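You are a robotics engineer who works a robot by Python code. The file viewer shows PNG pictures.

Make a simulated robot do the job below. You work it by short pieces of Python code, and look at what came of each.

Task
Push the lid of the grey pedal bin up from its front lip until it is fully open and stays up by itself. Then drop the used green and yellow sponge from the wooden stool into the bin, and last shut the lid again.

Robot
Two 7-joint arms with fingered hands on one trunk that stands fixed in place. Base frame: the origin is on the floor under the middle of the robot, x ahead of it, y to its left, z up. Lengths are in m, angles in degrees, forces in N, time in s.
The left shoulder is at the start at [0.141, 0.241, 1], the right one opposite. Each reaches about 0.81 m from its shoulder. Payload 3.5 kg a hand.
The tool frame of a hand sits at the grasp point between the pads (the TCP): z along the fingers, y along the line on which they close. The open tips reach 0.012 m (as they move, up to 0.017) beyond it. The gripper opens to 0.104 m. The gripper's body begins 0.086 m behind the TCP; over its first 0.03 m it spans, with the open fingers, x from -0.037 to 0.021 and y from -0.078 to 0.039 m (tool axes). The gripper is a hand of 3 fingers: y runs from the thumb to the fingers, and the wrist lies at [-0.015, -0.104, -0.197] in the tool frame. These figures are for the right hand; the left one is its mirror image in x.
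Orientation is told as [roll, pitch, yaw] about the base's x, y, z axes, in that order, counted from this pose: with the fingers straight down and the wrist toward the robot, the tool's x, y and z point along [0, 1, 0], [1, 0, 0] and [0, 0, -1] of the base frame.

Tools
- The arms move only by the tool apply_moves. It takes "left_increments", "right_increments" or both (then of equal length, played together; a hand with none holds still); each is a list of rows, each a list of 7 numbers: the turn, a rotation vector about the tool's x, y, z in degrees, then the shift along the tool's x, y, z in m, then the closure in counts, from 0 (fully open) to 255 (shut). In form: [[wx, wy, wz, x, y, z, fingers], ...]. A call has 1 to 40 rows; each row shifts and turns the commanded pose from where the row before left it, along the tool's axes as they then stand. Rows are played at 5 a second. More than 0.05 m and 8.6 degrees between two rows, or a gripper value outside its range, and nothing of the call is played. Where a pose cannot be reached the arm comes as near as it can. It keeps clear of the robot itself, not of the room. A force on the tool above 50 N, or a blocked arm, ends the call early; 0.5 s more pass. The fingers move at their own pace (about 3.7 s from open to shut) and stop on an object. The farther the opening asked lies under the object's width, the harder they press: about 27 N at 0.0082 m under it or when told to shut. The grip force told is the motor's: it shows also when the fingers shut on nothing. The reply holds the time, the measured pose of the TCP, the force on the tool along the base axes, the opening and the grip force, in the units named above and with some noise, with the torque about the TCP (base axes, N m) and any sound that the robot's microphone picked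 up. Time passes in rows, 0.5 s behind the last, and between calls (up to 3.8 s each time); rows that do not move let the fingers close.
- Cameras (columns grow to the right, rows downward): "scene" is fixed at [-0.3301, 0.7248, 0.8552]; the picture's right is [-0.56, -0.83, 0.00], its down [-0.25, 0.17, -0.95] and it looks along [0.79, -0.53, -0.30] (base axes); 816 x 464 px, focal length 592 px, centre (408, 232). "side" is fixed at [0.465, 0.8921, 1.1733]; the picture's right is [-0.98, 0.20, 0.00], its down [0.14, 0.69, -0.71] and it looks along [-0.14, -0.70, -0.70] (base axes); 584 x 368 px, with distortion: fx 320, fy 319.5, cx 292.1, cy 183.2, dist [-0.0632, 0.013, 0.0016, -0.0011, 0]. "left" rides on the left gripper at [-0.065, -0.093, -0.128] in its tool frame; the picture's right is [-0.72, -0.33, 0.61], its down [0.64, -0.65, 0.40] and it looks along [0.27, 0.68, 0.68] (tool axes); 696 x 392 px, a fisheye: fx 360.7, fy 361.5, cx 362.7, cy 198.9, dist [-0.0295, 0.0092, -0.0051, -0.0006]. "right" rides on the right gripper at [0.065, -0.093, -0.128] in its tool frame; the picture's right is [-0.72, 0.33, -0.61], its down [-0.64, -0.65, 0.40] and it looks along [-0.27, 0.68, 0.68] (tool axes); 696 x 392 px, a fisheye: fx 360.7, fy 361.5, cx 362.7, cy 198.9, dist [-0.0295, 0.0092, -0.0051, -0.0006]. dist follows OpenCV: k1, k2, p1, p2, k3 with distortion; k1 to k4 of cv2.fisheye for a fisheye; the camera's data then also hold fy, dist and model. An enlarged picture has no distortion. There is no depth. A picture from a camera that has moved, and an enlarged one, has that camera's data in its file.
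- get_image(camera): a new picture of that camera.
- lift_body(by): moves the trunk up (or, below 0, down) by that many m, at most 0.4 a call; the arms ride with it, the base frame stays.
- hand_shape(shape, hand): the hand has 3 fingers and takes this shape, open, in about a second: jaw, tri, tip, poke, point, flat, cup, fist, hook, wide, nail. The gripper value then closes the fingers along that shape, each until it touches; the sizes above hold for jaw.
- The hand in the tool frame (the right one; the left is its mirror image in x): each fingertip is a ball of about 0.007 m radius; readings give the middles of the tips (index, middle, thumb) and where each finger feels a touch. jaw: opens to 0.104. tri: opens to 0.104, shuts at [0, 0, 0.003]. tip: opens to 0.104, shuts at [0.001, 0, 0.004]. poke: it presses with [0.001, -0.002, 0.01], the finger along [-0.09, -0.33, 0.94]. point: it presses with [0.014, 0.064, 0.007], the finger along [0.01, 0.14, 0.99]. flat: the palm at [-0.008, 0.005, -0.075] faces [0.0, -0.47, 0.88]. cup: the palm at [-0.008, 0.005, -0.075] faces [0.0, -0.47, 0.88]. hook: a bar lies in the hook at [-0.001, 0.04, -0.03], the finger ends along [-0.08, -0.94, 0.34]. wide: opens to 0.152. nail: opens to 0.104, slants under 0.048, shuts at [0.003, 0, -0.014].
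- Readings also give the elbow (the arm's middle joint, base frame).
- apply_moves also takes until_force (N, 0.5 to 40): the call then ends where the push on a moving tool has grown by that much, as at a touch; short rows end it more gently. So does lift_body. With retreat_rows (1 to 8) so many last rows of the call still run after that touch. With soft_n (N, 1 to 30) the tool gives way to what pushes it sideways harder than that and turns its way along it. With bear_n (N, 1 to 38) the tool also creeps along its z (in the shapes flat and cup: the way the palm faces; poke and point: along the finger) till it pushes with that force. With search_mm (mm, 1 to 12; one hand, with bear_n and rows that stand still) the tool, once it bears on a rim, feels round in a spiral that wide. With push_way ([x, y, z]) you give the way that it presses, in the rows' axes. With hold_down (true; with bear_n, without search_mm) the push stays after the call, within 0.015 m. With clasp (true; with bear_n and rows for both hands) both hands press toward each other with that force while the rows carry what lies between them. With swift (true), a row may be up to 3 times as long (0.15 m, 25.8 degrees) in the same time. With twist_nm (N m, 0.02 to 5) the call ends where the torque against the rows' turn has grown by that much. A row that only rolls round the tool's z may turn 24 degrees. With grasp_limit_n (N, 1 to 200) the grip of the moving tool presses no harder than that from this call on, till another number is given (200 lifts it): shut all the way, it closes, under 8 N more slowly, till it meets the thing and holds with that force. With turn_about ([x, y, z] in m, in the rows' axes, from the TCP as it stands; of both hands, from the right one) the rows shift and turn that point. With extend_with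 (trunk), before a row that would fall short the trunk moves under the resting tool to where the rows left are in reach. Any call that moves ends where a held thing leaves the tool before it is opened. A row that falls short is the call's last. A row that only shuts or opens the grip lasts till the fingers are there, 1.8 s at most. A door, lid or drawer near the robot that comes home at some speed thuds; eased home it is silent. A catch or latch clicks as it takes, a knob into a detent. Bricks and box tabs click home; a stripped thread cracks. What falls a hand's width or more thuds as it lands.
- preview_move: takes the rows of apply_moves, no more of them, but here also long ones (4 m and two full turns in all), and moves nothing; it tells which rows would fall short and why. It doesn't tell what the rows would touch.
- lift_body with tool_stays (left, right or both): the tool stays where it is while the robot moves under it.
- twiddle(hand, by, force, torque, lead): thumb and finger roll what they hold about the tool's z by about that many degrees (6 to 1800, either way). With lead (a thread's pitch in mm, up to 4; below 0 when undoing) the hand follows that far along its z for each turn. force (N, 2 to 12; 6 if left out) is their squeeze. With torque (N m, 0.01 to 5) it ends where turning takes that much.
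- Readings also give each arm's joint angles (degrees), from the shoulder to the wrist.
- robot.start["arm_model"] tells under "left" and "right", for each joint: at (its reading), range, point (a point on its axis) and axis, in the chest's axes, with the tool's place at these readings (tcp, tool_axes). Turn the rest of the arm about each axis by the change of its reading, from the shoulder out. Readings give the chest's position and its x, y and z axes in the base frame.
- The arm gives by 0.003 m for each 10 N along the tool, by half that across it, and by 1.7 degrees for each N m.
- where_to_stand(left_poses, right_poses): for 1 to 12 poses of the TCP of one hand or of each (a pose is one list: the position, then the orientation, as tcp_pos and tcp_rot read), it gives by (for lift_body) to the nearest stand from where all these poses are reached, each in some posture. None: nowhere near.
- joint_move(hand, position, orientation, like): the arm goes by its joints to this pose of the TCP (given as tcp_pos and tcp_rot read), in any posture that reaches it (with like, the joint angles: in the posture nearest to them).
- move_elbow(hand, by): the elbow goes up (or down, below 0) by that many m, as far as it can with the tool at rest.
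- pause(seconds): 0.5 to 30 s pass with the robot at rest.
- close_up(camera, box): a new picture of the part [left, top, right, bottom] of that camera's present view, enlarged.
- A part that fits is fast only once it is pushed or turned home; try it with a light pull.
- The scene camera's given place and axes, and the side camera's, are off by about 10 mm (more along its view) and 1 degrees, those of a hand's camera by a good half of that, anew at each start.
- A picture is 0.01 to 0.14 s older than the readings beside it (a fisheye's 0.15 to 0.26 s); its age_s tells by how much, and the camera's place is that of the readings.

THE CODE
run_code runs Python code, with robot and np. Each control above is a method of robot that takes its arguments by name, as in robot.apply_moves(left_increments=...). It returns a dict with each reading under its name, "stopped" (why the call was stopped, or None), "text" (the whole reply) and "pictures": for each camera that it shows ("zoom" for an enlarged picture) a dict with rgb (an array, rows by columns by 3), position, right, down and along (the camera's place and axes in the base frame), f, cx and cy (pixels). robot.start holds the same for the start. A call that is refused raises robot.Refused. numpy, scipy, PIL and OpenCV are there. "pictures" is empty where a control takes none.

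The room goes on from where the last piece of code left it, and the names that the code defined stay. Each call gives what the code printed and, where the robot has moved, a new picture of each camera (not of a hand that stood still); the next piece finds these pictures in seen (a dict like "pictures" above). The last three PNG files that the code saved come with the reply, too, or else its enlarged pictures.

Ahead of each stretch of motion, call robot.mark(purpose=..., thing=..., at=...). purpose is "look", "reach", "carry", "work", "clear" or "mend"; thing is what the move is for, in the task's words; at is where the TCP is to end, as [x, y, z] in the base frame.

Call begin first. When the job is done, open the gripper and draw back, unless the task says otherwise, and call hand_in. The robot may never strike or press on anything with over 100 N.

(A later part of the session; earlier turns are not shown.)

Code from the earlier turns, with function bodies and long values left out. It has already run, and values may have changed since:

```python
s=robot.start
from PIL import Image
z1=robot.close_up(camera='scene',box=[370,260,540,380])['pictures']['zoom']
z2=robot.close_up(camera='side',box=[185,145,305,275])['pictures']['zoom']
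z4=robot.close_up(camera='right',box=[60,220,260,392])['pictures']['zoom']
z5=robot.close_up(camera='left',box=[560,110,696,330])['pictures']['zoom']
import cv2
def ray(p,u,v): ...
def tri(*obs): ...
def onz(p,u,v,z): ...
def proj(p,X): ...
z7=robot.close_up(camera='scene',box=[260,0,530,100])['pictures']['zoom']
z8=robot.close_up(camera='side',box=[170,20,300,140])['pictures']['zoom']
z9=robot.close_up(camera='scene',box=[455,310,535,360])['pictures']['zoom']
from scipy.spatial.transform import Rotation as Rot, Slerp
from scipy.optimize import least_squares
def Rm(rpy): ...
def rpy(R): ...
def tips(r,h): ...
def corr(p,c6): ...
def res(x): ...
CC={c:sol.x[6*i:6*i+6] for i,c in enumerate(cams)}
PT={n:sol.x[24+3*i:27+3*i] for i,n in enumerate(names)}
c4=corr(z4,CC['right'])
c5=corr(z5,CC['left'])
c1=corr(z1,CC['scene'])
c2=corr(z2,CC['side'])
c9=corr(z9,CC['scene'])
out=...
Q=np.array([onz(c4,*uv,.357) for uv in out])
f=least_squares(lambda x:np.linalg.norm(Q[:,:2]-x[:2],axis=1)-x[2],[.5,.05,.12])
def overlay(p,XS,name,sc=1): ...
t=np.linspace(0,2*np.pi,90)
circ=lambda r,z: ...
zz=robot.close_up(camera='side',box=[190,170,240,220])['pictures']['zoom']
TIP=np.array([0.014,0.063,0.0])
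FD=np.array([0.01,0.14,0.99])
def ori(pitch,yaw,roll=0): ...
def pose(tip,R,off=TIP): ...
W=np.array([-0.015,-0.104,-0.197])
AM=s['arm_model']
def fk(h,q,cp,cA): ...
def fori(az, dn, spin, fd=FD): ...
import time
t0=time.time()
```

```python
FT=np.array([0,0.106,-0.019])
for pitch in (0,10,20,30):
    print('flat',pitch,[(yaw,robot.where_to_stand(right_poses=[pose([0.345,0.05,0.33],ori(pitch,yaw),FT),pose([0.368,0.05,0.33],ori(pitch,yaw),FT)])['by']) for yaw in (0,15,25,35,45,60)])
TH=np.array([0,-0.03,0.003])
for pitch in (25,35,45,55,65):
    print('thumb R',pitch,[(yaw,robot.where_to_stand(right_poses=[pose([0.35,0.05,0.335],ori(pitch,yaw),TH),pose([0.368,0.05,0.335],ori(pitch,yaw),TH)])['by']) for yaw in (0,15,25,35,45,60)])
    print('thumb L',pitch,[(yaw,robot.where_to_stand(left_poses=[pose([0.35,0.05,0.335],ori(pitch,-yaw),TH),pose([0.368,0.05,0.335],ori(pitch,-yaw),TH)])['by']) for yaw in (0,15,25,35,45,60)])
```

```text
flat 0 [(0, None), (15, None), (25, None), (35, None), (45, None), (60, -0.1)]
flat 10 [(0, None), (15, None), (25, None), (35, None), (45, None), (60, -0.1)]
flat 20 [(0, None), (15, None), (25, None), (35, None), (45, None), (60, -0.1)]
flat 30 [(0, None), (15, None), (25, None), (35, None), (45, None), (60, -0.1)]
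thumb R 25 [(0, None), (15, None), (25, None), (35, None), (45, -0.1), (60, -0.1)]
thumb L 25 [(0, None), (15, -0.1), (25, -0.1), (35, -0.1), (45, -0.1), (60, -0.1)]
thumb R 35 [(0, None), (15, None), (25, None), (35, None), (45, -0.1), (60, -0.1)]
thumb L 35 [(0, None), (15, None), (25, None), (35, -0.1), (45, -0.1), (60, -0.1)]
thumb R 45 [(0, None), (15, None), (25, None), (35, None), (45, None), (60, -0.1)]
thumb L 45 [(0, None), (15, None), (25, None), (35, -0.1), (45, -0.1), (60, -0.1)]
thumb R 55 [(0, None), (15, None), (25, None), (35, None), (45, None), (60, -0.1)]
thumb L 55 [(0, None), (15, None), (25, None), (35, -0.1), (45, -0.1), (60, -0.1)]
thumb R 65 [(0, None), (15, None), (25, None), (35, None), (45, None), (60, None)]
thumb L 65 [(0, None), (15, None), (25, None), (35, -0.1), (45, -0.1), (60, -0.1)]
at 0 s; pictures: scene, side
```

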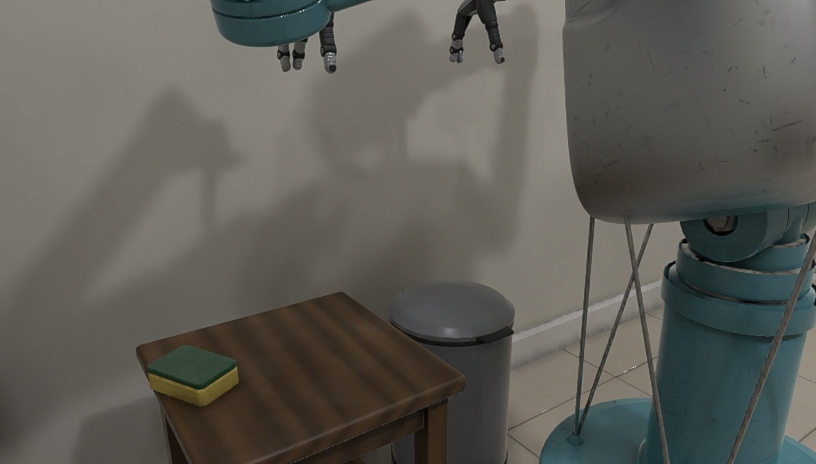

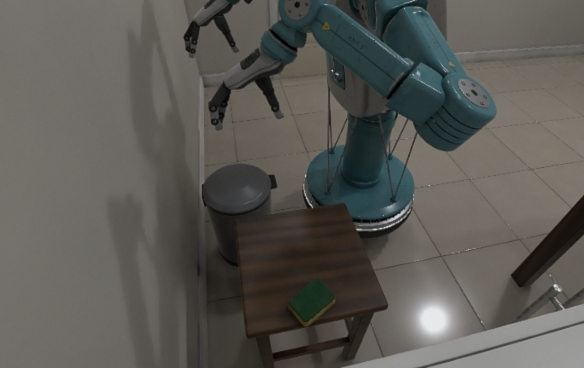

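```python
def rows_from(p0,Ra,poses,grip):
    rows=[];p=np.array(p0,float);R=Ra
    for i,(p1,R1) in enumerate(poses):
        g=grip[i] if hasattr(grip,'__len__') else grip
        rows.append([float(v) for v in np.r_[Rot.from_matrix(R.T@R1).as_rotvec(degrees=True),R.T@(np.array(p1)-p)]]+[int(round(g))])
        p=np.array(p1,float);R=R1
    return rows
def cur(r,h): return np.array(r[h+'_tcp_pos']),Rm(r[h+'_tcp_rot'])
p0,Ra=cur(s,'right')
def tp(tip,R,off): return (np.array(tip)-R@off,R)
for name,R,off in [('flat35',ori(10,35),FT),('flat45',ori(10,45),FT),('flat60',ori(10,60),FT),('pt-135',fori(30,25,-135),TIP),('pt180',fori(30,25,-170),TIP),('pt-90',fori(30,30,-90),TIP)]:
    r=robot.preview_move(right_increments=rows_from(p0,Ra,[tp([0.345,0.03,0.45],R,off),tp([0.345,0.04,0.333],R,off),tp([0.368,0.05,0.333],R,off)],0))
    print(name,r['text'])
print({k:v for k,v in r.items() if k!='pictures'})
pl,Rl=cur(s,'left')
print(robot.preview_move(left_increments=rows_from(pl,Rl,[([0.358,0.5765,0.55],ori(0,-62)),([0.358,0.5765,0.465],ori(0,-62)),([0.49,0.05,0.55],ori(0,-62)),([0.49,0.05,0.37],ori(0,-62))],0))['text'])
```

```text
flat35 right hand would fall short: row 1, 2, 3 (row 1: joint 3, 5 at its end (1 is at the shoulder); short by 0.203 m and 16.0 degrees; no clear posture reaches the last pose from here; it does with the tool turned by [-17.0, 25.0, 0.0] degrees about the base axes; with extend_with the robot looks for a place from which the rows are in reach)
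right fingertips at the last pose, as now bent (base frame): [[0.33, 0.03, 0.303], [0.34, 0.016, 0.302], [0.239, -0.041, 0.283]]
flat45 right hand would fall short: row 1, 2, 3 (row 1: joint 3, 5 at its end (1 is at the shoulder); short by 0.229 m and 22.0 degrees; no clear posture reaches the last pose from here; it does with the tool turned by [0.0, 15.0, 2.0] degrees about the base axes; with extend_with the robot looks for a place from which the rows are in reach)
right fingertips at the last pose, as now bent (base frame): [[0.334, 0.023, 0.303], [0.347, 0.012, 0.302], [0.256, -0.063, 0.283]]
flat60 right hand would fall short: row 1, 2, 3 (row 1: joint 5 at its end (1 is at the shoulder); short by 0.266 m and 34.0 degrees; another posture of the arm reaches the last pose; with extend_with the robot looks for a place from which the rows are in reach)
right fingertips at the last pose, as now bent (base frame): [[0.342, 0.015, 0.303], [0.357, 0.008, 0.302], [0.289, -0.088, 0.284]]
pt-135 right hand would fall short: row 1, 2, 3 (row 1: joint 2, 3, 5 at its end (1 is at the shoulder); short by 0.165 m and 77.0 degrees; another posture of the arm reaches the last pose; with extend_with the robot looks for a place from which the rows are in reach)
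right fingertips at the last pose, as now bent (base frame): [[0.373, 0.054, 0.341], [0.371, 0.068, 0.351], [0.429, -0.003, 0.426]]
pt180 right hand would fall short: row 1, 2, 3 (row 1: joint 3, 5 at its end (1 is at the shoulder); short by 0.054 m and 24.0 degrees; another posture of the arm reaches the last pose; with extend_with the robot looks for a place from which the rows are in reach)
right fingertips at the last pose, as now bent (base frame): [[0.369, 0.058, 0.338], [0.362, 0.074, 0.34], [0.405, 0.062, 0.45]]
pt-90 right hand would fall short: row 1, 2, 3 (row 1: joint 3, 5 at its end (1 is at the shoulder); short by 0.222 m and 72.0 degrees; another posture of the arm reaches the last pose; with extend_with the robot looks for a place from which the rows are in reach)
right fingertips at the last pose, as now bent (base frame): [[0.376, 0.048, 0.339], [0.384, 0.053, 0.353], [0.424, -0.058, 0.353]]
{'stopped': None, 'text': 'right hand would fall short: row 1, 2, 3 (row 1: joint 3, 5 at its end (1 is at the shoulder); short by 0.222 m and 72.0 degrees; another posture of the arm reaches the last pose; with extend_with the robot looks for a place from which the rows are in reach)\nright fingertips at the last pose, as now bent (base frame): [[0.376, 0.048, 0.339], [0.384, 0.053, 0.353], [0.424, -0.058, 0.353]]', 'right hand would fall short': 'row 1, 2, 3 (row 1: joint 3, 5 at its end (1 is at the shoulder); short by 0.222 m and 72.0 degrees; another posture of the arm reaches the last pose; with extend_with the robot looks for a place from which the rows are in reach)', 'right fingertips at the last pose, as now bent (base frame)': [[0.376, 0.048, 0.339], [0.384, 0.053, 0.353], [0.424, -0.058, 0.353]]}
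every row is in reach
left fingertips at the last pose, as now bent (base frame): [[0.513, -0.004, 0.367], [0.529, 0.003, 0.366], [0.463, 0.102, 0.368]]
at 0 s; pictures: scene, side
```

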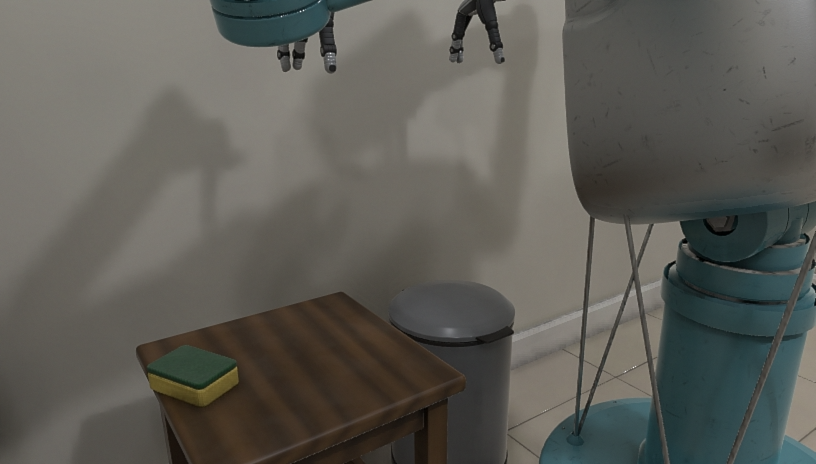

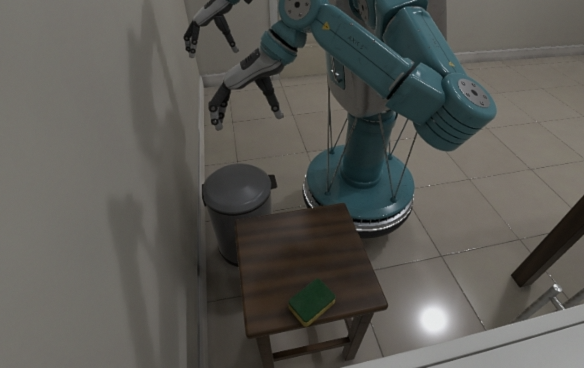

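```python
def ik(h,p,R,q0,cp,cA,w=1e-4):
    rg=np.array(AM[h]['range'])
    q0=np.clip(q0,rg[:,0]+1,rg[:,1]-1)
    def e(q):
        p_,R_,J=fk(h,q,cp,cA)
        return np.r_[p_-p,0.2*Rot.from_matrix(R_@R.T).as_rotvec(),w*np.radians(q-q0)]
    o=least_squares(e,q0,bounds=(rg[:,0],rg[:,1]),max_nfev=40,x_scale=50)
    return o.x,np.linalg.norm(o.fun[:6])
cp,cA=s['chest position'],s['chest axes']
for name,R,off in [('flat45',ori(10,45),FT),('flat60',ori(10,60),FT),('pt30,-135',fori(30,25,-135),TIP),('pt30,-170',fori(30,25,-170),TIP),('pt10,-150',fori(10,25,-150),TIP),('pt-90',fori(30,30,-90),TIP)]:
    p,_=tp([0.368,0.05,0.333],R,off)
    print(name,rpy(R).round(0),'wrist',(p+R@W).round(3))
    for q0 in ([30,10,-60,50,-90,40,-75],[30,10,-60,50,90,-40,75],[30,10,-60,50,-60,-40,0],[30,10,-60,50,60,40,-100]):
        q,e=ik('right',p,R,np.array(q0,float),cp,cA,3e-3)
        print('   ',q.round(0),round(e,4),'elbow',fk('right',q,cp,cA)[2][3].round(3))
```

```text
flat45 [  0. -10.  45.] wrist [ 0.211 -0.129  0.472]
    [  22.   12.  -66.   46. -164.  -11. -172.] 0.0346 elbow [ 0.163 -0.275  0.701]
    [  9.   6. -44.  53.  16.   6. -19.] 0.0002 elbow [ 0.105 -0.251  0.701]
    [  6.   3. -35.  53. -33.   7.  21.] 0.0001 elbow [ 0.093 -0.237  0.702]
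    [ 18.  12. -67.  53.  79.  15. -61.] 0.0001 elbow [ 0.14  -0.275  0.7  ]
flat60 [  0. -10.  60.] wrist [ 0.262 -0.163  0.472]
    [ 22.  14. -65.  51. -14.   8.  24.] 0.0002 elbow [ 0.166 -0.289  0.703]
    [ 26.  15. -74.  51.  23.   8.  -5.] 0.0001 elbow [ 0.181 -0.294  0.706]
    [ 21.  13. -61.  51. -30.   8.  36.] 0.0001 elbow [ 0.16  -0.286  0.702]
    [ 34.  16. -93.  51.  70.  14. -36.] 0.0004 elbow [ 0.212 -0.298  0.713]
pt30,-135 [-63.  44. 134.] wrist [ 0.278 -0.092  0.531]
    [ 31.  16. -82.  69. -33. -14. -61.] 0.0003 elbow [ 0.204 -0.295  0.71 ]
    [  2. -13. -11.  69.  46. -32. 150.] 0.0003 elbow [ 0.079 -0.168  0.713]
    [  42.   15. -101.   69.  -45.  -21.  -31.] 0.0002 elbow [ 0.25  -0.294  0.724]
    [  19.   11.  -59.   69.   14.  -11. -128.] 0.0002 elbow [ 0.152 -0.276  0.701]
pt30,-170 [-29.  71. 179.] wrist [ 0.246 -0.017  0.553]
    [  22.    5.  -72.   68.  -27.  -36. -112.] 0.0003 elbow [ 0.163 -0.241  0.699]
    [ 17.   3. -63.  68. 152.  33.  58.] 0.0002 elbow [ 0.139 -0.231  0.698]
    [  43.    5. -107.   69.  -20.  -45.  -80.] 0.0002 elbow [ 0.254 -0.241  0.72 ]
    [  20.    4.  -68.   69.  -27.  -35. -117.] 0.0002 elbow [ 0.151 -0.237  0.699]
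pt10,-150 [-56.  57. 125.] wrist [ 0.236 -0.02   0.546]
    [ 10.  -1. -52.  67. -44. -27. -86.] 0.0002 elbow [ 0.108 -0.215  0.701]
    [  6.  -4. -43.  67. 136.  23.  84.] 0.0002 elbow [ 0.09  -0.198  0.705]
    [ 31.   7. -90.  67. -36. -43. -54.] 0.0001 elbow [ 0.201 -0.248  0.705]
    [  -1.  -16.  -23.   67.  -28.  -14. -135.] 0.0003 elbow [ 0.061 -0.147  0.724]
pt-90 [-61.   4. 113.] wrist [ 0.284 -0.157  0.466]
    [ 17.   2. -32.  43. -55.  35. -39.] 0.0 elbow [ 0.151 -0.237  0.699]
    [ 18.   4. -36.  43. 131. -33. 139.] 0.0001 elbow [ 0.155 -0.243  0.699]
    [  45.    9. -121.   43. -107.  -40.   89.] 0.0004 elbow [ 0.257 -0.265  0.723]
    [ 37.  12. -95.  43.  42.  32. -82.] 0.0001 elbow [ 0.225 -0.276  0.713]
at 0 s; pictures: none, as the robot has not moved
```

```python
c8=corr(z8,CC['side']);c7=corr(z7,CC['scene'])
def ony(p,u,v,y):
    o,d=ray(p,u,v);return (o+d*(y-o[1])/d[1])
for n,uv,y in [('MCP',(270,205),.368),('PIP',(229,274),.374),('DIP',(234,317),.372),('tip',(247,331),.3634),('thMCP',(396,225),.352),('thIP',(415,274),.36),('thtip',(428,298),.352)]:
    print(n,((ony(c8,*uv,y)-pl)@Rl).round(3))
for n,a,b in [('idxPIP',(585,110),(169,72)),('idxDIP',(578,152),(164,99)),('thIP',(702,142),(285,78))]:
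    X,e=tri((c7,*a),(c8,*b));print(n,((X-p0)@Ra).round(3),e)
HX,HZ,YB=0.625,0.352,0.051
def lidpt(th,r,n,y=YB):
    t=np.radians(th);return np.array([HX-r*np.cos(t)+n*np.sin(t),y,HZ+r*np.sin(t)+n*np.cos(t)])
for pe,ye in [(35,-35),(35,-45),(45,-45),(45,-55),(35,-60)]:
    ps=[([0.358,0.5765,0.55],ori(0,-62)),([0.358,0.5765,0.465],ori(0,-62)),([0.49,0.05,0.55],ori(0,-62)),([0.49,0.05,0.37],ori(0,-62)),([0.55,0.05,0.66],ori(25,-20))]
    for th in (98,75,50,25,0):
        k=1-th/98
        ps.append(tp(lidpt(th,0.257,-0.016),ori(25+(pe-25)*k,-15+(ye+15)*k),TH))
    ps.append(tp(lidpt(0,0.28,-0.016),ori(pe,ye),TH))
    print(pe,ye,robot.preview_move(left_increments=rows_from(pl,Rl,ps,0))['text'])
```

```text
MCP [ 0.015  0.033 -0.081]
PIP [ 0.021  0.063 -0.044]
DIP [ 0.019  0.065 -0.012]
tip [0.011 0.06  0.004]
thMCP [-0.001 -0.041 -0.052]
thIP [ 0.007 -0.05  -0.021]
thtip [-0.001 -0.059  0.003]
idxPIP [ 0.016  0.044 -0.037] [0.0005, 0.0005]
idxDIP [ 0.014  0.054 -0.013] [0.0001, 0.0001]
thIP [ 0.009 -0.052 -0.02 ] [0.0007, 0.0007]
35 -35 every row is in reach
left fingertips at the last pose, as now bent (base frame): [[0.402, 0.005, 0.386], [0.413, 0.018, 0.386], [0.326, 0.065, 0.32]]
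35 -45 every row is in reach
left fingertips at the last pose, as now bent (base frame): [[0.393, -0.004, 0.386], [0.406, 0.007, 0.386], [0.329, 0.068, 0.32]]
45 -45 left hand would fall short: row 10 (row 10: the arm is stretched; short by 0.003 m and 0.0 degrees; another posture of the arm reaches the last pose; with extend_with the robot looks for a place from which the rows are in reach)
left fingertips at the last pose, as now bent (base frame): [[0.386, 0.003, 0.398], [0.399, 0.014, 0.398], [0.331, 0.066, 0.316]]
45 -55 left hand would fall short: row 10 (row 10: the arm is stretched; short by 0.008 m and 1.0 degrees; the last pose is in reach with the trunk moved by -0.05 m; with extend_with the robot looks for a place from which the rows are in reach)
left fingertips at the last pose, as now bent (base frame): [[0.377, -0.003, 0.398], [0.392, 0.005, 0.398], [0.334, 0.068, 0.316]]
35 -60 every row is in reach
left fingertips at the last pose, as now bent (base frame): [[0.377, -0.014, 0.386], [0.392, -0.007, 0.386], [0.334, 0.072, 0.32]]
at 0 s; pictures: scene, side
```

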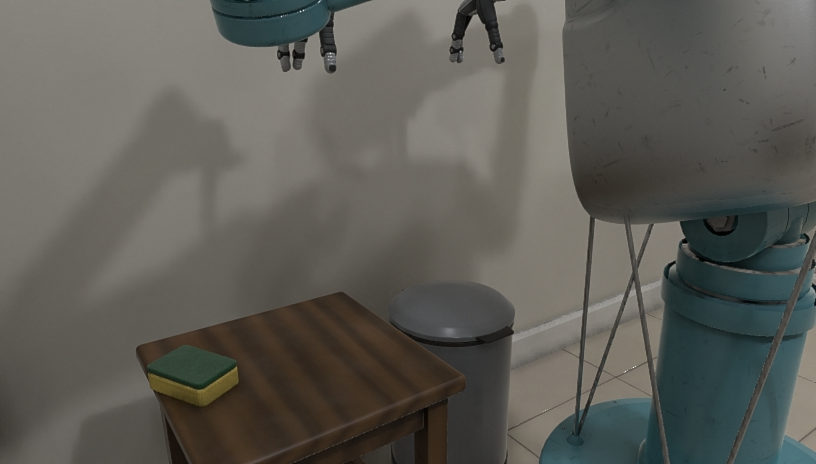

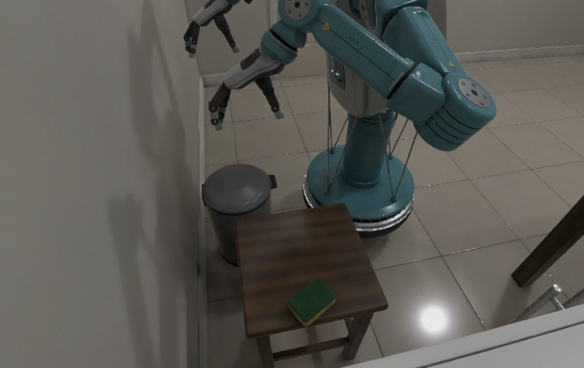

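```python
Rs=fori(30,25,-150)
pre_tip=np.array([0.33,0.03,0.375])
pp,_=tp(pre_tip,Rs,TIP)
qs=np.array(s['right_joint angles'])
for q0 in ([35,14,-90,72,-30,-25,-65],[42,14,-100,72,-30,-25,-55]):
    qp,e=ik('right',pp,Rs,np.array(q0,float),cp,cA,3e-3);print(qp.round(0),e,pp.round(4),rpy(Rs).round(1))
    for k in np.linspace(0,1,11):
        p,R,J=fk('right',qs+(qp-qs)*k,cp,cA);print(round(k,1),'tip',(p+R@TIP).round(3),'thumb',(p+R@[0,-.04,-.019]).round(3),'wrist',J[5].round(3),'elbow',J[3].round(3))
q=qp
for th in range(0,101,20):
    R=fori(30-10*th/100,25-20*th/100,-150);p,_=tp(lidpt(th,.257,-.01),R,TIP)
    q,e=ik('right',p,R,q,cp,cA,3e-3);print(th,q.round(0),round(e,4),fk('right',q,cp,cA)[2][[3,5]].round(3).tolist())
for t_ in (pre_tip,[0.34,0.035,0.338],[0.368,0.05,0.336]):
    print(robot.preview_move(right_increments=rows_from(p0,Ra,[tp(t_,Rs,TIP)],0))['text'].split('\n')[0])
```

```text
[ 36.  22. -96.  90. -25. -39. -74.] 4.686124032302611e-05 [0.3549 0.0222 0.4341] [-56.4  56.7 145.4]
0.0 tip [0.567 0.016 0.831] thumb [0.464 0.002 0.851] wrist [ 0.4   -0.013  1.029] elbow [ 0.433 -0.289  1.062]
0.1 tip [0.507 0.054 0.756] thumb [0.417 0.032 0.806] wrist [ 0.418 -0.015  0.99 ] elbow [ 0.438 -0.293  1.018]
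0.2 tip [0.442 0.096 0.714] thumb [0.372 0.065 0.786] wrist [ 0.43  -0.018  0.947] elbow [ 0.436 -0.297  0.973]
0.3 tip [0.391 0.137 0.699] thumb [0.343 0.097 0.784] wrist [ 0.435 -0.022  0.9  ] elbow [ 0.428 -0.301  0.929]
0.4 tip [0.364 0.173 0.7  ] thumb [0.335 0.124 0.788] wrist [ 0.432 -0.027  0.851] elbow [ 0.413 -0.304  0.888]
0.5 tip [0.365 0.199 0.697] thumb [0.35  0.142 0.785] wrist [ 0.42  -0.034  0.8  ] elbow [ 0.392 -0.308  0.848]
0.6 tip [0.385 0.208 0.676] thumb [0.378 0.147 0.762] wrist [ 0.4   -0.041  0.75 ] elbow [ 0.366 -0.312  0.813]
0.7 tip [0.409 0.197 0.627] thumb [0.407 0.137 0.714] wrist [ 0.37  -0.049  0.702] elbow [ 0.335 -0.315  0.782]
0.8 tip [0.418 0.162 0.552] thumb [0.421 0.108 0.642] wrist [ 0.331 -0.059  0.658] elbow [ 0.299 -0.319  0.756]
0.9 tip [0.394 0.106 0.461] thumb [0.407 0.062 0.557] wrist [ 0.284 -0.069  0.619] elbow [ 0.26  -0.323  0.736]
1.0 tip [0.33  0.03  0.375] thumb [0.357 0.002 0.473] wrist [ 0.23  -0.081  0.588] elbow [ 0.219 -0.326  0.722]
[  43.   21. -105.   90.  -25.  -42.  -64.] 4.582224834976334e-05 [0.3549 0.0222 0.4341] [-56.4  56.7 145.4]
0.0 tip [0.567 0.016 0.831] thumb [0.464 0.002 0.851] wrist [ 0.4   -0.013  1.029] elbow [ 0.433 -0.289  1.062]
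0.1 tip [0.509 0.052 0.754] thumb [0.418 0.031 0.805] wrist [ 0.418 -0.015  0.989] elbow [ 0.438 -0.292  1.021]
0.2 tip [0.446 0.091 0.709] thumb [0.374 0.063 0.782] wrist [ 0.43  -0.018  0.944] elbow [ 0.437 -0.296  0.979]
0.3 tip [0.394 0.13  0.689] thumb [0.344 0.094 0.776] wrist [ 0.434 -0.022  0.897] elbow [ 0.43  -0.299  0.938]
0.4 tip [0.364 0.165 0.684] thumb [0.335 0.122 0.776] wrist [ 0.43  -0.027  0.847] elbow [ 0.418 -0.302  0.899]
0.5 tip [0.36  0.191 0.678] thumb [0.347 0.141 0.77 ] wrist [ 0.418 -0.034  0.796] elbow [ 0.4   -0.305  0.861]
0.6 tip [0.375 0.202 0.655] thumb [0.373 0.148 0.746] wrist [ 0.396 -0.041  0.747] elbow [ 0.378 -0.309  0.826]
0.7 tip [0.396 0.193 0.609] thumb [0.4   0.138 0.699] wrist [ 0.367 -0.049  0.7  ] elbow [ 0.35  -0.312  0.796]
0.8 tip [0.403 0.161 0.539] thumb [0.413 0.11  0.631] wrist [ 0.328 -0.059  0.656] elbow [ 0.319 -0.315  0.769]
0.9 tip [0.384 0.106 0.455] thumb [0.4   0.063 0.551] wrist [ 0.282 -0.069  0.619] elbow [ 0.285 -0.318  0.747]
1.0 tip [0.33  0.03  0.375] thumb [0.357 0.002 0.473] wrist [ 0.23  -0.081  0.588] elbow [ 0.247 -0.321  0.73 ]
0 [  44.   13. -103.   74.  -25.  -33.  -62.] 0.0 [[0.257, -0.282, 0.725], [0.268, -0.06, 0.555]]
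20 [  49.   21. -103.   97.  -20.  -47.  -68.] 0.0 [[0.275, -0.321, 0.742], [0.263, -0.063, 0.633]]
40 [  55.   24. -100.  110.  -14.  -55.  -72.] 0.0 [[0.302, -0.337, 0.765], [0.288, -0.065, 0.701]]
60 [ 63.  25. -96. 114.  -7. -57. -74.] 0.0 [[0.334, -0.342, 0.792], [0.339, -0.065, 0.748]]
80 [ 70.  24. -92. 106.  -1. -50. -76.] 0.0 [[0.361, -0.337, 0.818], [0.406, -0.065, 0.769]]
100 [ 74.  19. -89.  89.  -0. -38. -75.] 0.0 [[0.379, -0.313, 0.83], [0.481, -0.063, 0.758]]
right hand would fall short: row 1 (row 1: joint 3, 5 at its end (1 is at the shoulder); short by 0.194 m and 81.0 degrees; another posture of the arm reaches the last pose; with extend_with the robot looks for a place from which the rows are in reach)
right hand would fall short: row 1 (row 1: joint 3, 5 at its end (1 is at the shoulder); short by 0.218 m and 85.0 degrees; another posture of the arm reaches the last pose; with extend_with the robot looks for a place from which the rows are in reach)
right hand would fall short: row 1 (row 1: joint 3, 5 at its end (1 is at the shoulder); short by 0.215 m and 84.0 degrees; another posture of the arm reaches the last pose; with extend_with the robot looks for a place from which the rows are in reach)
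at 0 s; pictures: scene, side
```

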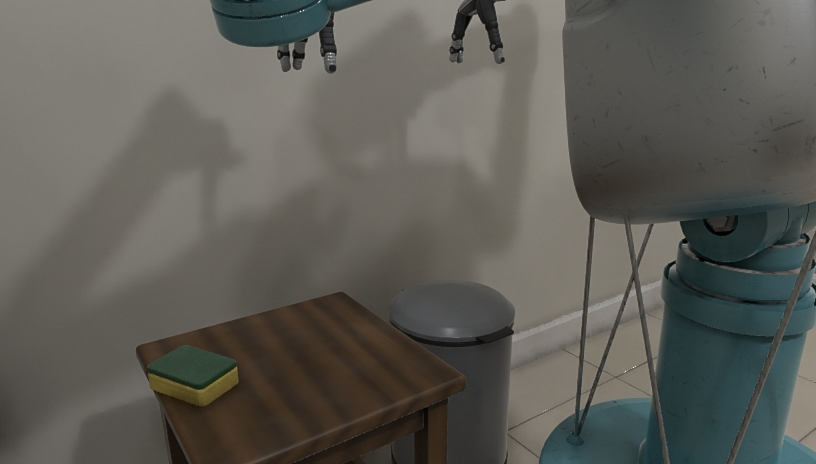

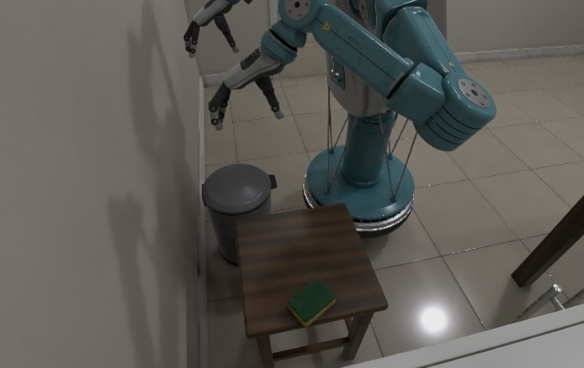

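```python
ps=[]
for k in np.linspace(0,1,19)[1:]:
    p,R,J=fk('right',qs+(qp-qs)*k,cp,cA);ps.append((p,R))
ps+=[tp([0.34,0.035,0.338],Rs,TIP),tp([0.368,0.05,0.336],Rs,TIP)]
for th in range(10,101,15): ps.append(tp(lidpt(th,.257,-.01),fori(30-10*th/100,25-20*th/100,-150),TIP))
print(robot.preview_move(right_increments=rows_from(p0,Ra,ps,0))['text'])
# straighter variant
sl=Slerp([0,1],Rot.from_matrix([Ra,Rs]))
for a,b in [(1,1),(0.5,1),(0.7,1.3),(1.5,1)]:
    ps2=[(p0+(pp-p0)*k**b,sl(k**a).as_matrix()) for k in np.linspace(0,1,19)[1:]]+ps[18:]
    print(a,b,robot.preview_move(right_increments=rows_from(p0,Ra,ps2,0))['text'].split('\n')[0])
print(Rot.from_matrix(Ra.T@Rs).magnitude()*57.3)
```

```text
every row is in reach
right fingertips at the last pose, as now bent (base frame): [[0.661, 0.056, 0.616], [0.657, 0.071, 0.624], [0.671, 0.003, 0.72]]
1 1 right hand would fall short: row 10, 11, 12, 13, 14, 15, 16, 17, 18, 19, 20, 21, 22, 23, 24, 25, 26, 27 (row 10: joint 3, 5 at its end (1 is at the shoulder); short by 0.006 m and 2.0 degrees; another posture of the arm reaches the last pose; with extend_with the robot looks for a place from which the rows are in reach)
0.5 1 right hand would fall short: row 8, 9, 10, 11, 12, 13, 14, 15, 16, 17, 18, 19, 20, 21, 22, 23, 24, 25, 26, 27 (row 8: joint 2, 3, 5 at its end (1 is at the shoulder); short by 0.012 m and 4.0 degrees; another posture of the arm reaches the last pose; with extend_with the robot looks for a place from which the rows are in reach)
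0.7 1.3 right hand would fall short: row 10, 11, 12, 13, 14, 15, 16, 17, 18, 19, 20, 21, 22, 23, 24, 25, 26, 27 (row 10: joint 2, 3, 5 at its end (1 is at the shoulder); short by 0.017 m and 6.0 degrees; another posture of the arm reaches the last pose; with extend_with the robot looks for a place from which the rows are in reach)
1.5 1 right hand would fall short: row 12, 13, 14, 15, 16, 17, 18, 19, 20, 21, 22, 23, 24, 25, 26, 27 (row 12: joint 3, 5 at its end (1 is at the shoulder); short by 0.022 m and 11.0 degrees; another posture of the arm reaches the last pose; with extend_with the robot looks for a place from which the rows are in reach)
178.13899705003465
at 0 s; pictures: scene, side
```

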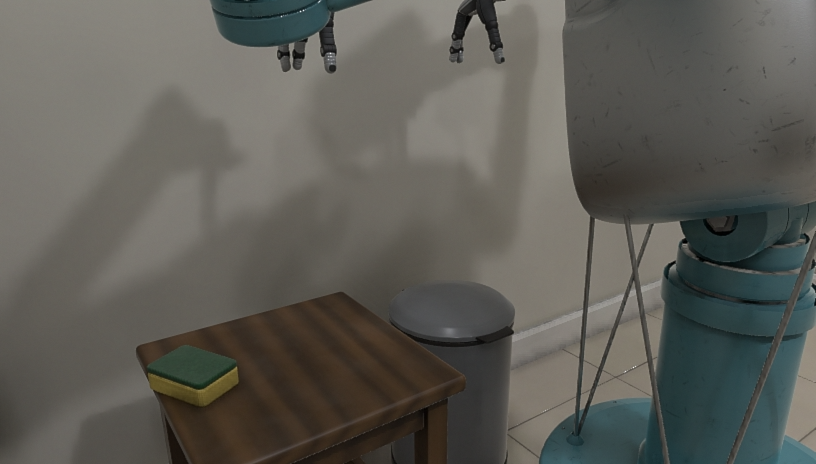

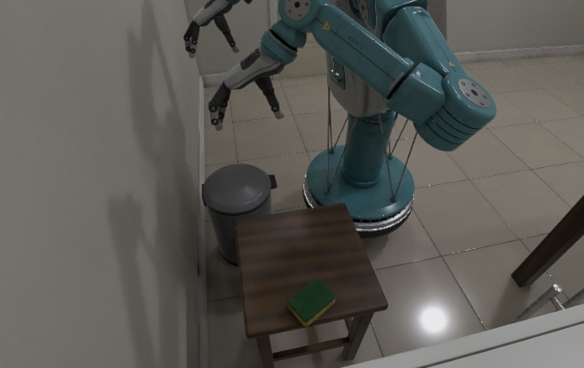

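```python
rv=Rot.from_matrix(Rs@Ra.T).as_rotvec();ang=np.linalg.norm(rv);ax=rv/ang
print(ax)
def ease(n,a=0.2):
    # trapezoid speed profile, n steps
    tt=(np.arange(n)+.5)/n;v=np.minimum(1,np.minimum(tt,1-tt)/a);v=np.maximum(v,.15);c=np.cumsum(v);return c/c[-1]
pre_tip=np.array([0.335,0.032,0.338]);pp,_=tp(pre_tip,Rs,TIP)
def approach(n=28,bulge=np.zeros(3),b=1):
    o=[]
    for k in ease(n,.15):
        R=Rot.from_rotvec(-ax*(2*np.pi-ang)*k).as_matrix()@Ra
        o.append((p0+(pp-p0)*np.array([k,k,k**b])+bulge*4*k*(1-k),R))
    return o
for bul,b in [([0,0,0],1),([0,0.04,0],1),([-0.02,0.06,0],1.2),([-0.03,0.10,0],1.3)]:
    ap=approach(28,np.array(bul),b)
    print(bul,b,robot.preview_move(right_increments=rows_from(p0,Ra,ap+ps[19:],0))['text'].split('\n')[0])
    q=qs
    for i,(p,R) in enumerate(ap):
        q,e=ik('right',p,R,q,cp,cA,3e-3)
        if i%4==3: print('  ',i,q.round(0),round(e,3),'tip',(p+R@TIP).round(3),'wrist',(p+R@W).round(3),'cam',(p+R@[.065,-.093,-.128]).round(3))
```

```text
[-0.52191907 -0.27241972  0.80832418]
[0, 0, 0] 1 right hand would fall short: row 19, 20, 21, 22, 23, 24, 25, 26, 27, 28, 29, 30, 31, 32, 33, 34, 35, 36 (row 19: joint 5 at its end (1 is at the shoulder); short by 0.005 m and 2.0 degrees; another posture of the arm reaches the last pose; with extend_with the robot looks for a place from which the rows are in reach)
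   3 [ 116.   15.  -96.  119. -119.   92.  -61.] 0.0 tip [0.558 0.005 0.792] wrist [ 0.401 -0.017  0.997] cam [0.424 0.068 0.938]
   7 [ 102.   19.  -98.  122. -126.   90.  -32.] 0.0 tip [ 0.527 -0.016  0.707] wrist [ 0.393 -0.034  0.928] cam [0.446 0.048 0.887]
   11 [  85.   23.  -98.  122. -138.   83.   -7.] 0.0 tip [ 0.486 -0.027  0.618] wrist [ 0.374 -0.056  0.851] cam [0.454 0.007 0.821]
   15 [  67.   27.  -96.  117. -153.   72.   16.] 0.0 tip [ 0.438 -0.025  0.53 ] wrist [ 0.344 -0.075  0.767] cam [ 0.441 -0.042  0.737]
   19 [  51.   28.  -92.  106. -164.   55.   38.] 0.01 tip [ 0.391 -0.009  0.447] wrist [ 0.304 -0.086  0.679] cam [ 0.402 -0.086  0.64 ]
   23 [ -10.  -22.   -6.   89. -163.   43.  -44.] 0.0 tip [0.351 0.017 0.371] wrist [ 0.257 -0.084  0.592] cam [ 0.343 -0.111  0.535]
   27 [  -8.  -22.   -4.   78. -150.   32.  -43.] 0.0 tip [0.335 0.032 0.338] wrist [ 0.235 -0.079  0.551] cam [ 0.309 -0.114  0.484]
[0, 0.04, 0] 1 right hand would fall short: row 20, 21, 22, 23, 24, 25, 26, 27, 28, 29, 30, 31, 32, 33, 34, 35, 36 (row 20: joint 5 at its end (1 is at the shoulder); short by 0.017 m and 7.0 degrees; another posture of the arm reaches the last pose; with extend_with the robot looks for a place from which the rows are in reach)
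   3 [ 116.   13.  -96.  117. -118.   92.  -60.] 0.0 tip [0.558 0.017 0.792] wrist [ 0.401 -0.006  0.997] cam [0.424 0.08  0.938]
   7 [ 102.   13.  -97.  117. -125.   91.  -31.] 0.0 tip [0.527 0.014 0.707] wrist [ 0.393 -0.004  0.928] cam [0.446 0.078 0.887]
   11 [  85.   16.  -98.  116. -137.   85.   -5.] 0.0 tip [0.486 0.012 0.618] wrist [ 0.374 -0.017  0.851] cam [0.454 0.046 0.821]
   15 [  67.   20.  -96.  112. -153.   74.   18.] 0.0 tip [0.438 0.014 0.53 ] wrist [ 0.344 -0.036  0.767] cam [ 0.441 -0.003  0.737]
   19 [  68.   18. -113.  103. -164.   53.   62.] 0.009 tip [0.391 0.021 0.447] wrist [ 0.304 -0.056  0.679] cam [ 0.402 -0.056  0.64 ]
   23 [ -10.  -23.   -7.   88. -164.   41.  -43.] 0.001 tip [0.351 0.029 0.371] wrist [ 0.257 -0.072  0.592] cam [ 0.343 -0.1    0.535]
   27 [  -8.  -21.   -4.   78. -150.   32.  -42.] 0.0 tip [0.335 0.032 0.338] wrist [ 0.235 -0.079  0.551] cam [ 0.309 -0.114  0.484]
[-0.02, 0.06, 0] 1.2 right hand would fall short: row 20, 21, 22, 23, 24, 25, 26, 27, 28, 29, 30, 31, 32, 33, 34, 35, 36 (row 20: joint 5 at its end (1 is at the shoulder); short by 0.016 m and 6.0 degrees; another posture of the arm reaches the last pose; with extend_with the robot looks for a place from which the rows are in reach)
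   3 [ 117.   12.  -95.  117. -116.   93.  -60.] 0.0 tip [0.552 0.023 0.805] wrist [0.395 0.    1.011] cam [0.418 0.086 0.952]
   7 [ 104.    9.  -95.  118. -121.   94.  -28.] 0.0 tip [0.513 0.029 0.733] wrist [0.378 0.011 0.954] cam [0.431 0.093 0.913]
   11 [  88.   11.  -97.  119. -134.   89.   -0.] 0.0 tip [0.467 0.031 0.647] wrist [0.355 0.002 0.88 ] cam [0.435 0.066 0.85 ]
   15 [  70.   15.  -98.  116. -152.   79.   23.] 0.0 tip [0.419 0.034 0.556] wrist [ 0.325 -0.017  0.793] cam [0.421 0.016 0.763]
   19 [  80.    8. -127.  107. -164.   56.   81.] 0.007 tip [0.376 0.036 0.465] wrist [ 0.289 -0.041  0.697] cam [ 0.387 -0.041  0.658]
   23 [ -11.  -23.   -8.   89. -164.   41.  -43.] 0.003 tip [0.345 0.035 0.378] wrist [ 0.251 -0.066  0.598] cam [ 0.337 -0.094  0.541]
   27 [  -8.  -21.   -5.   78. -150.   32.  -41.] 0.0 tip [0.335 0.032 0.338] wrist [ 0.235 -0.079  0.551] cam [ 0.309 -0.114  0.484]
[-0.03, 0.1, 0] 1.3 right hand would fall short: row 20, 21, 22, 23, 24, 25, 26, 27, 28, 29, 30, 31, 32, 33, 34, 35, 36 (row 20: joint 5 at its end (1 is at the shoulder); short by 0.006 m and 2.0 degrees; another posture of the arm reaches the last pose; with extend_with the robot looks for a place from which the rows are in reach)
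   3 [ 118.   10.  -94.  116. -115.   94.  -59.] 0.0 tip [0.549 0.035 0.81 ] wrist [0.392 0.012 1.016] cam [0.415 0.097 0.957]
   7 [ 106.    3.  -94.  114. -119.   95.  -27.] 0.0 tip [0.505 0.059 0.743] wrist [0.37  0.04  0.965] cam [0.423 0.123 0.924]
   11 [  90.    3.  -96.  114. -131.   91.    2.] 0.0 tip [0.457 0.07  0.66 ] wrist [0.345 0.041 0.893] cam [0.425 0.105 0.862]
   15 [  72.    7.  -99.  112. -150.   82.   27.] 0.0 tip [0.409 0.072 0.568] wrist [0.315 0.022 0.804] cam [0.412 0.055 0.775]
   19 [  81.    2. -128.  105. -164.   58.   85.] 0.001 tip [0.369 0.066 0.473] wrist [ 0.281 -0.011  0.706] cam [ 0.38  -0.012  0.666]
   23 [  81.  -13. -147.   89. -164.   50.  135.] 0.046 tip [0.342 0.047 0.381] wrist [ 0.249 -0.054  0.602] cam [ 0.334 -0.082  0.545]
   27 [  73.  -11. -147.   80. -164.   47.  145.] 0.067 tip [0.335 0.032 0.338] wrist [ 0.235 -0.079  0.551] cam [ 0.309 -0.114  0.484]
at 0 s; pictures: scene, side
```

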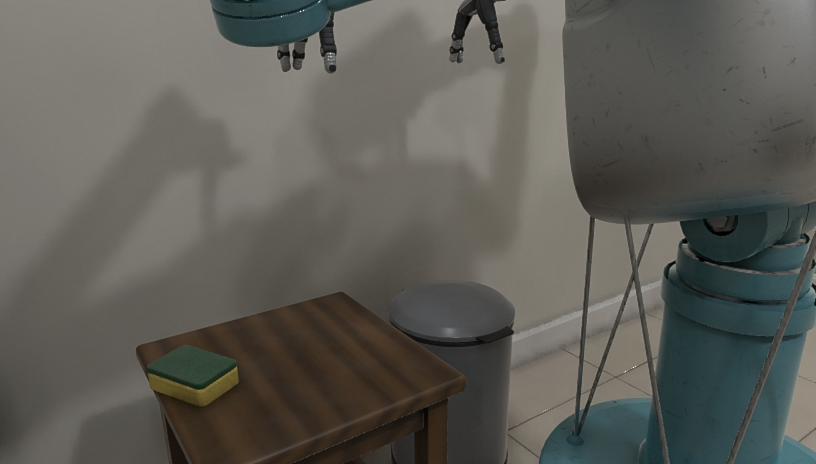

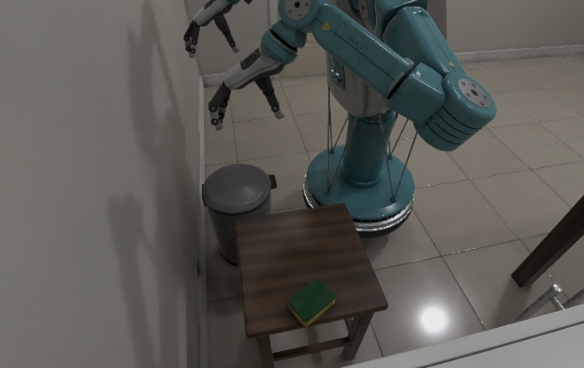

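```python
pre_tip=np.array([0.325,0.028,0.35]);pp,_=tp(pre_tip,Rs,TIP)
qp,e=ik('right',pp,Rs,np.array([42,17,-104,80,-25,-38,-62.]),cp,cA,3e-3);print(qp.round(0),e)
for k in (.8,.9,.95,.975):
    p,R,J=fk('right',qs+(qp-qs)*k,cp,cA);print(k,(p+R@TIP).round(3))
fl=lambda v:[float(x) for x in v]
robot.mark(purpose='reach',thing='front lip of the lid of the grey pedal bin',at=fl(pp))
r=robot.hand_shape(shape='point',hand='right');print(r['right_fingertips'])
r=robot.joint_move(hand='right',position=fl(pp),orientation=fl(rpy(Rs)),like=fl(qp))
print(r['text']);print(tips(r,'right'))
```

```text
[  40.   19. -104.   83.  -30.  -38.  -61.] 1.20650981505359e-05
0.8 [0.402 0.158 0.51 ]
0.9 [0.38  0.103 0.428]
0.95 [0.357 0.068 0.387]
0.975 [0.342 0.048 0.368]
[[0.0134, 0.0599, 0.0017], [-0.0094, -0.0074, -0.0541], [0.0184, 0.0326, -0.0266]]
time_s: 5.0
left_tcp_pos: [0.4434, 0.3529, 0.8316]
left_tcp_rot: [0.0, 0.0, -0.1]
left_ft_force: [0.6, -0.8, 0.5]
left_torque: [-0.01, -0.01, 0.01]
left_width: 0.1035
left_grip_force: 0.1
left_shape: jaw
left_fingertips: [[-0.0052, 0.0579, 0.0026], [0.0105, 0.0587, 0.0041], [-0.0008, -0.059, 0.0022]]
left_joint angles: [4.7, 71.3, 32.1, 143.3, 66.0, -86.7, 41.2]
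left_elbow: [0.1429, 0.5277, 0.915]
right_tcp_pos: [0.3501, 0.0198, 0.4086]
right_tcp_rot: [-56.8, 56.6, 145.2]
right_ft_force: [-0.3, -0.5, 0.5]
right_torque: [0.01, -0.01, 0.01]
right_width: 0.0
right_grip_force: 0.0
right_shape: point
right_fingertips: [[0.0132, 0.0589, 0.0028], [-0.009, -0.0068, -0.0571], [0.017, 0.0313, -0.0272]]
right_joint angles: [38.7, 19.5, -102.1, 83.0, -30.4, -37.0, -62.6]
right_elbow: [0.2301, -0.3152, 0.721]
trunk travel left (down, up): [-0.101, 0.653]
chest position: [0.1211, 0.0002, 1.0079]
chest axes: [[0.941, 0.0, -0.3383], [0.0, 1.0, 0.0], [0.3383, 0.0, 0.941]]
[[0.32931072 0.02830008 0.35250326]
 [0.30212153 0.00096151 0.43563382]
 [0.31719116 0.00361897 0.38283738]]
at 5 s; pictures: scene, right, side
```

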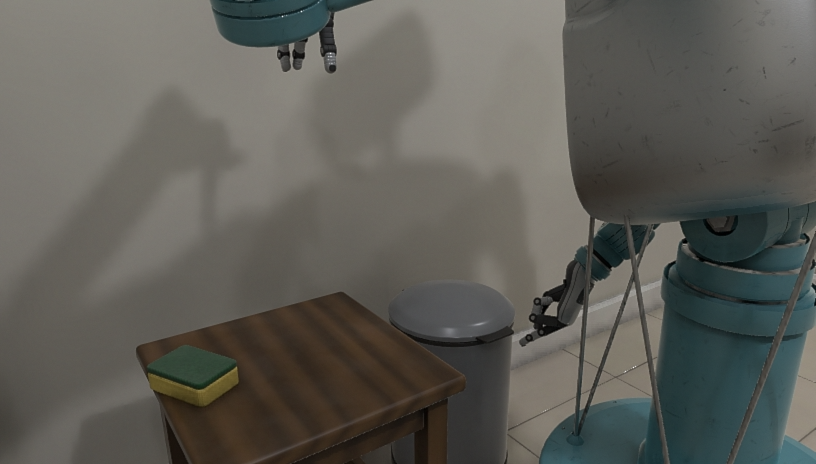

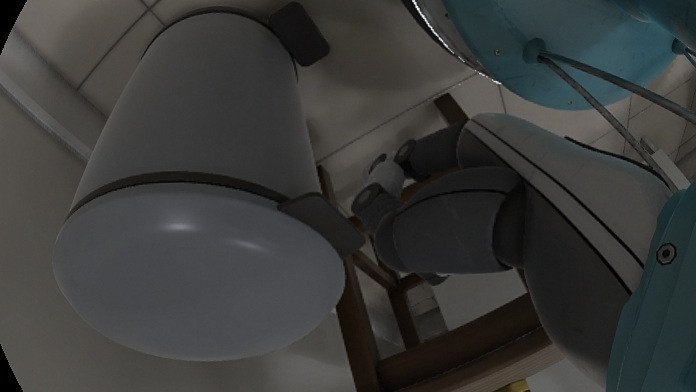

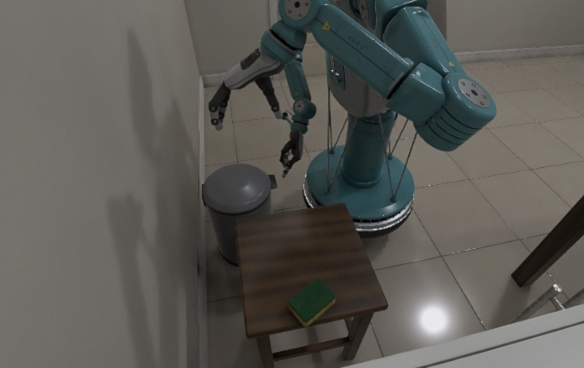

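```python
za=robot.close_up(camera='scene',box=[460,285,590,365])['pictures']['zoom']
zb=robot.close_up(camera='side',box=[250,135,320,200])['pictures']['zoom']
zc=robot.close_up(camera='right',box=[260,135,420,275])['pictures']['zoom']
T=tips(r,'right')
L=[PT[n] for n in('lr+','lr-','lo+','lo-')]
for z,c in((za,'scene'),(zb,'side'),(zc,'right')):
    print(c,proj(corr(z,CC[c]),T).round(0).tolist(),proj(corr(z,CC[c]),L).round(0).tolist())
```

```text
scene [[394.0, 332.0], [542.0, 91.0], [487.0, 235.0]] [[120.0, 303.0], [305.0, 234.0], [187.0, 333.0], [350.0, 268.0]]
side [[282.0, 238.0], [313.0, 109.0], [292.0, 177.0]] [[211.0, 312.0], [193.0, 229.0], [248.0, 301.0], [233.0, 228.0]]
right [[496.0, 229.0], [876.0, 547.0], [565.0, 239.0]] [[376.0, 590.0], [108.0, 386.0], [479.0, 509.0], [279.0, 318.0]]
at 5 s; pictures: 243_zoom.png, 244_zoom.png, 245_zoom.png
```

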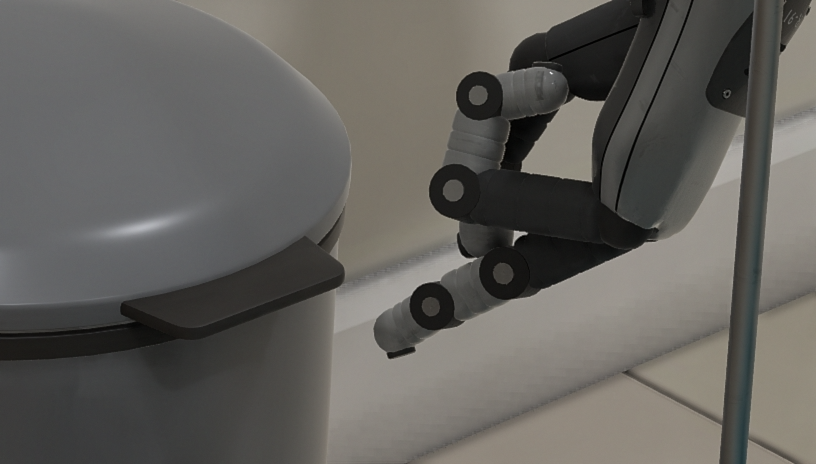

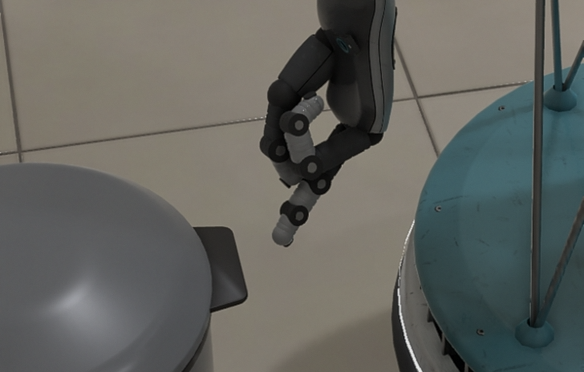

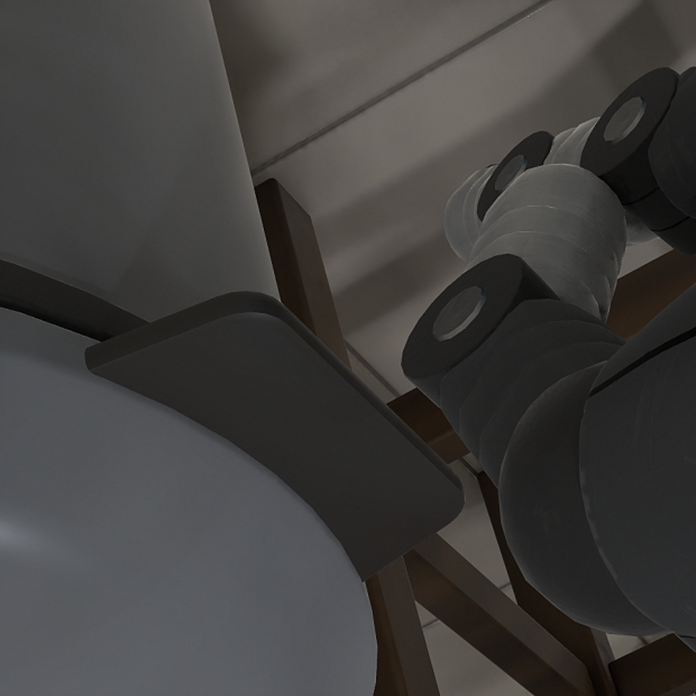

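```python
TIP=np.array([0.0132,0.0589,0.0028])
def show(r,hs=('right',)):
    print('t',r['time_s'],'stopped',r['stopped'])
    for l in r['text'].split('\n'):
        if any(l.startswith(h) for h in hs) or not l.startswith(('left','right','time','trunk','chest axes')): print(l)
def Ropen(th): return fori(30-10*th/100,25-20*th/100,-150)
p,R=cur(r,'right')
ins=[tp(t_,Rs,TIP) for t_ in ([0.334,0.031,0.346],[0.343,0.036,0.340],[0.354,0.042,0.338],[0.363,0.047,0.338],[0.368,0.050,0.338])]
robot.mark(purpose='reach',thing='front lip of the lid of the grey pedal bin',at=fl(ins[-1][0]))
r=robot.apply_moves(right_increments=rows_from(p,R,ins,0));show(r)
if r['stopped'] is None and np.linalg.norm(r['right_ft_force'])<4:
    arc=[tp(lidpt(th,.257-.002*max(th,0)/50,-.010,.05),Ropen(max(th,0)),TIP) for th in -1+51*ease(14,.25)]
    robot.mark(purpose='work',thing='lid of the grey pedal bin',at=fl(arc[-1][0]))
    r=robot.apply_moves(right_increments=rows_from(*ins[-1],arc,0));show(r);print(tips(r,'right'))
    za=robot.close_up(camera='scene',box=[370,170,590,360])['pictures']['zoom']
    zb=robot.close_up(camera='side',box=[180,100,310,230])['pictures']['zoom']
```

```text
t 6.4 stopped None
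right_tcp_pos: [0.3876, 0.0427, 0.395]
right_tcp_rot: [-55.8, 56.6, 145.4]
right_ft_force: [-0.3, -0.1, -0.6]
right_torque: [-0.02, 0.02, -0.01]
right_width: 0.0
right_grip_force: 0.0
right_shape: point
right_fingertips: [[0.0129, 0.0608, 0.0017], [-0.009, -0.0068, -0.0571], [0.017, 0.0313, -0.0272]]
right_joint angles: [41.8, 13.0, -101.1, 72.8, -25.8, -32.4, -63.2]
right_elbow: [0.2476, -0.2826, 0.7184]
right joints allow a turn about the tool's z of: [70.0, -50.0]
chest position: [0.1211, 0.0002, 1.0079]
t 9.8 stopped None
right_tcp_pos: [0.465, 0.0368, 0.5991]
right_tcp_rot: [-73.9, 60.1, 125.2]
right_ft_force: [0.7, 0.1, -0.6]
right_torque: [0.04, 0.02, 0.01]
right_width: 0.0962
right_grip_force: 0.1
right_shape: point
right_fingertips: [[0.0128, 0.0617, -0.0002], [-0.009, -0.0068, -0.0571], [0.017, 0.0313, -0.0272]]
right_touch: [[0.0118, 0.0575, 0.0037], -, -]
right_joint angles: [57.3, 24.6, -96.8, 113.0, -11.0, -57.3, -75.0]
right_elbow: [0.3119, -0.3445, 0.7687]
right joints allow a turn about the tool's z of: [140.0, -140.0]
chest position: [0.1211, 0.0002, 1.0079]
[[0.45033094 0.05110344 0.53950973]
 [0.41193076 0.02118777 0.61719871]
 [0.43519178 0.02554125 0.56758428]]
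at 10 s; pictures: scene, right, side, 248_zoom.png, 249_zoom.png
```

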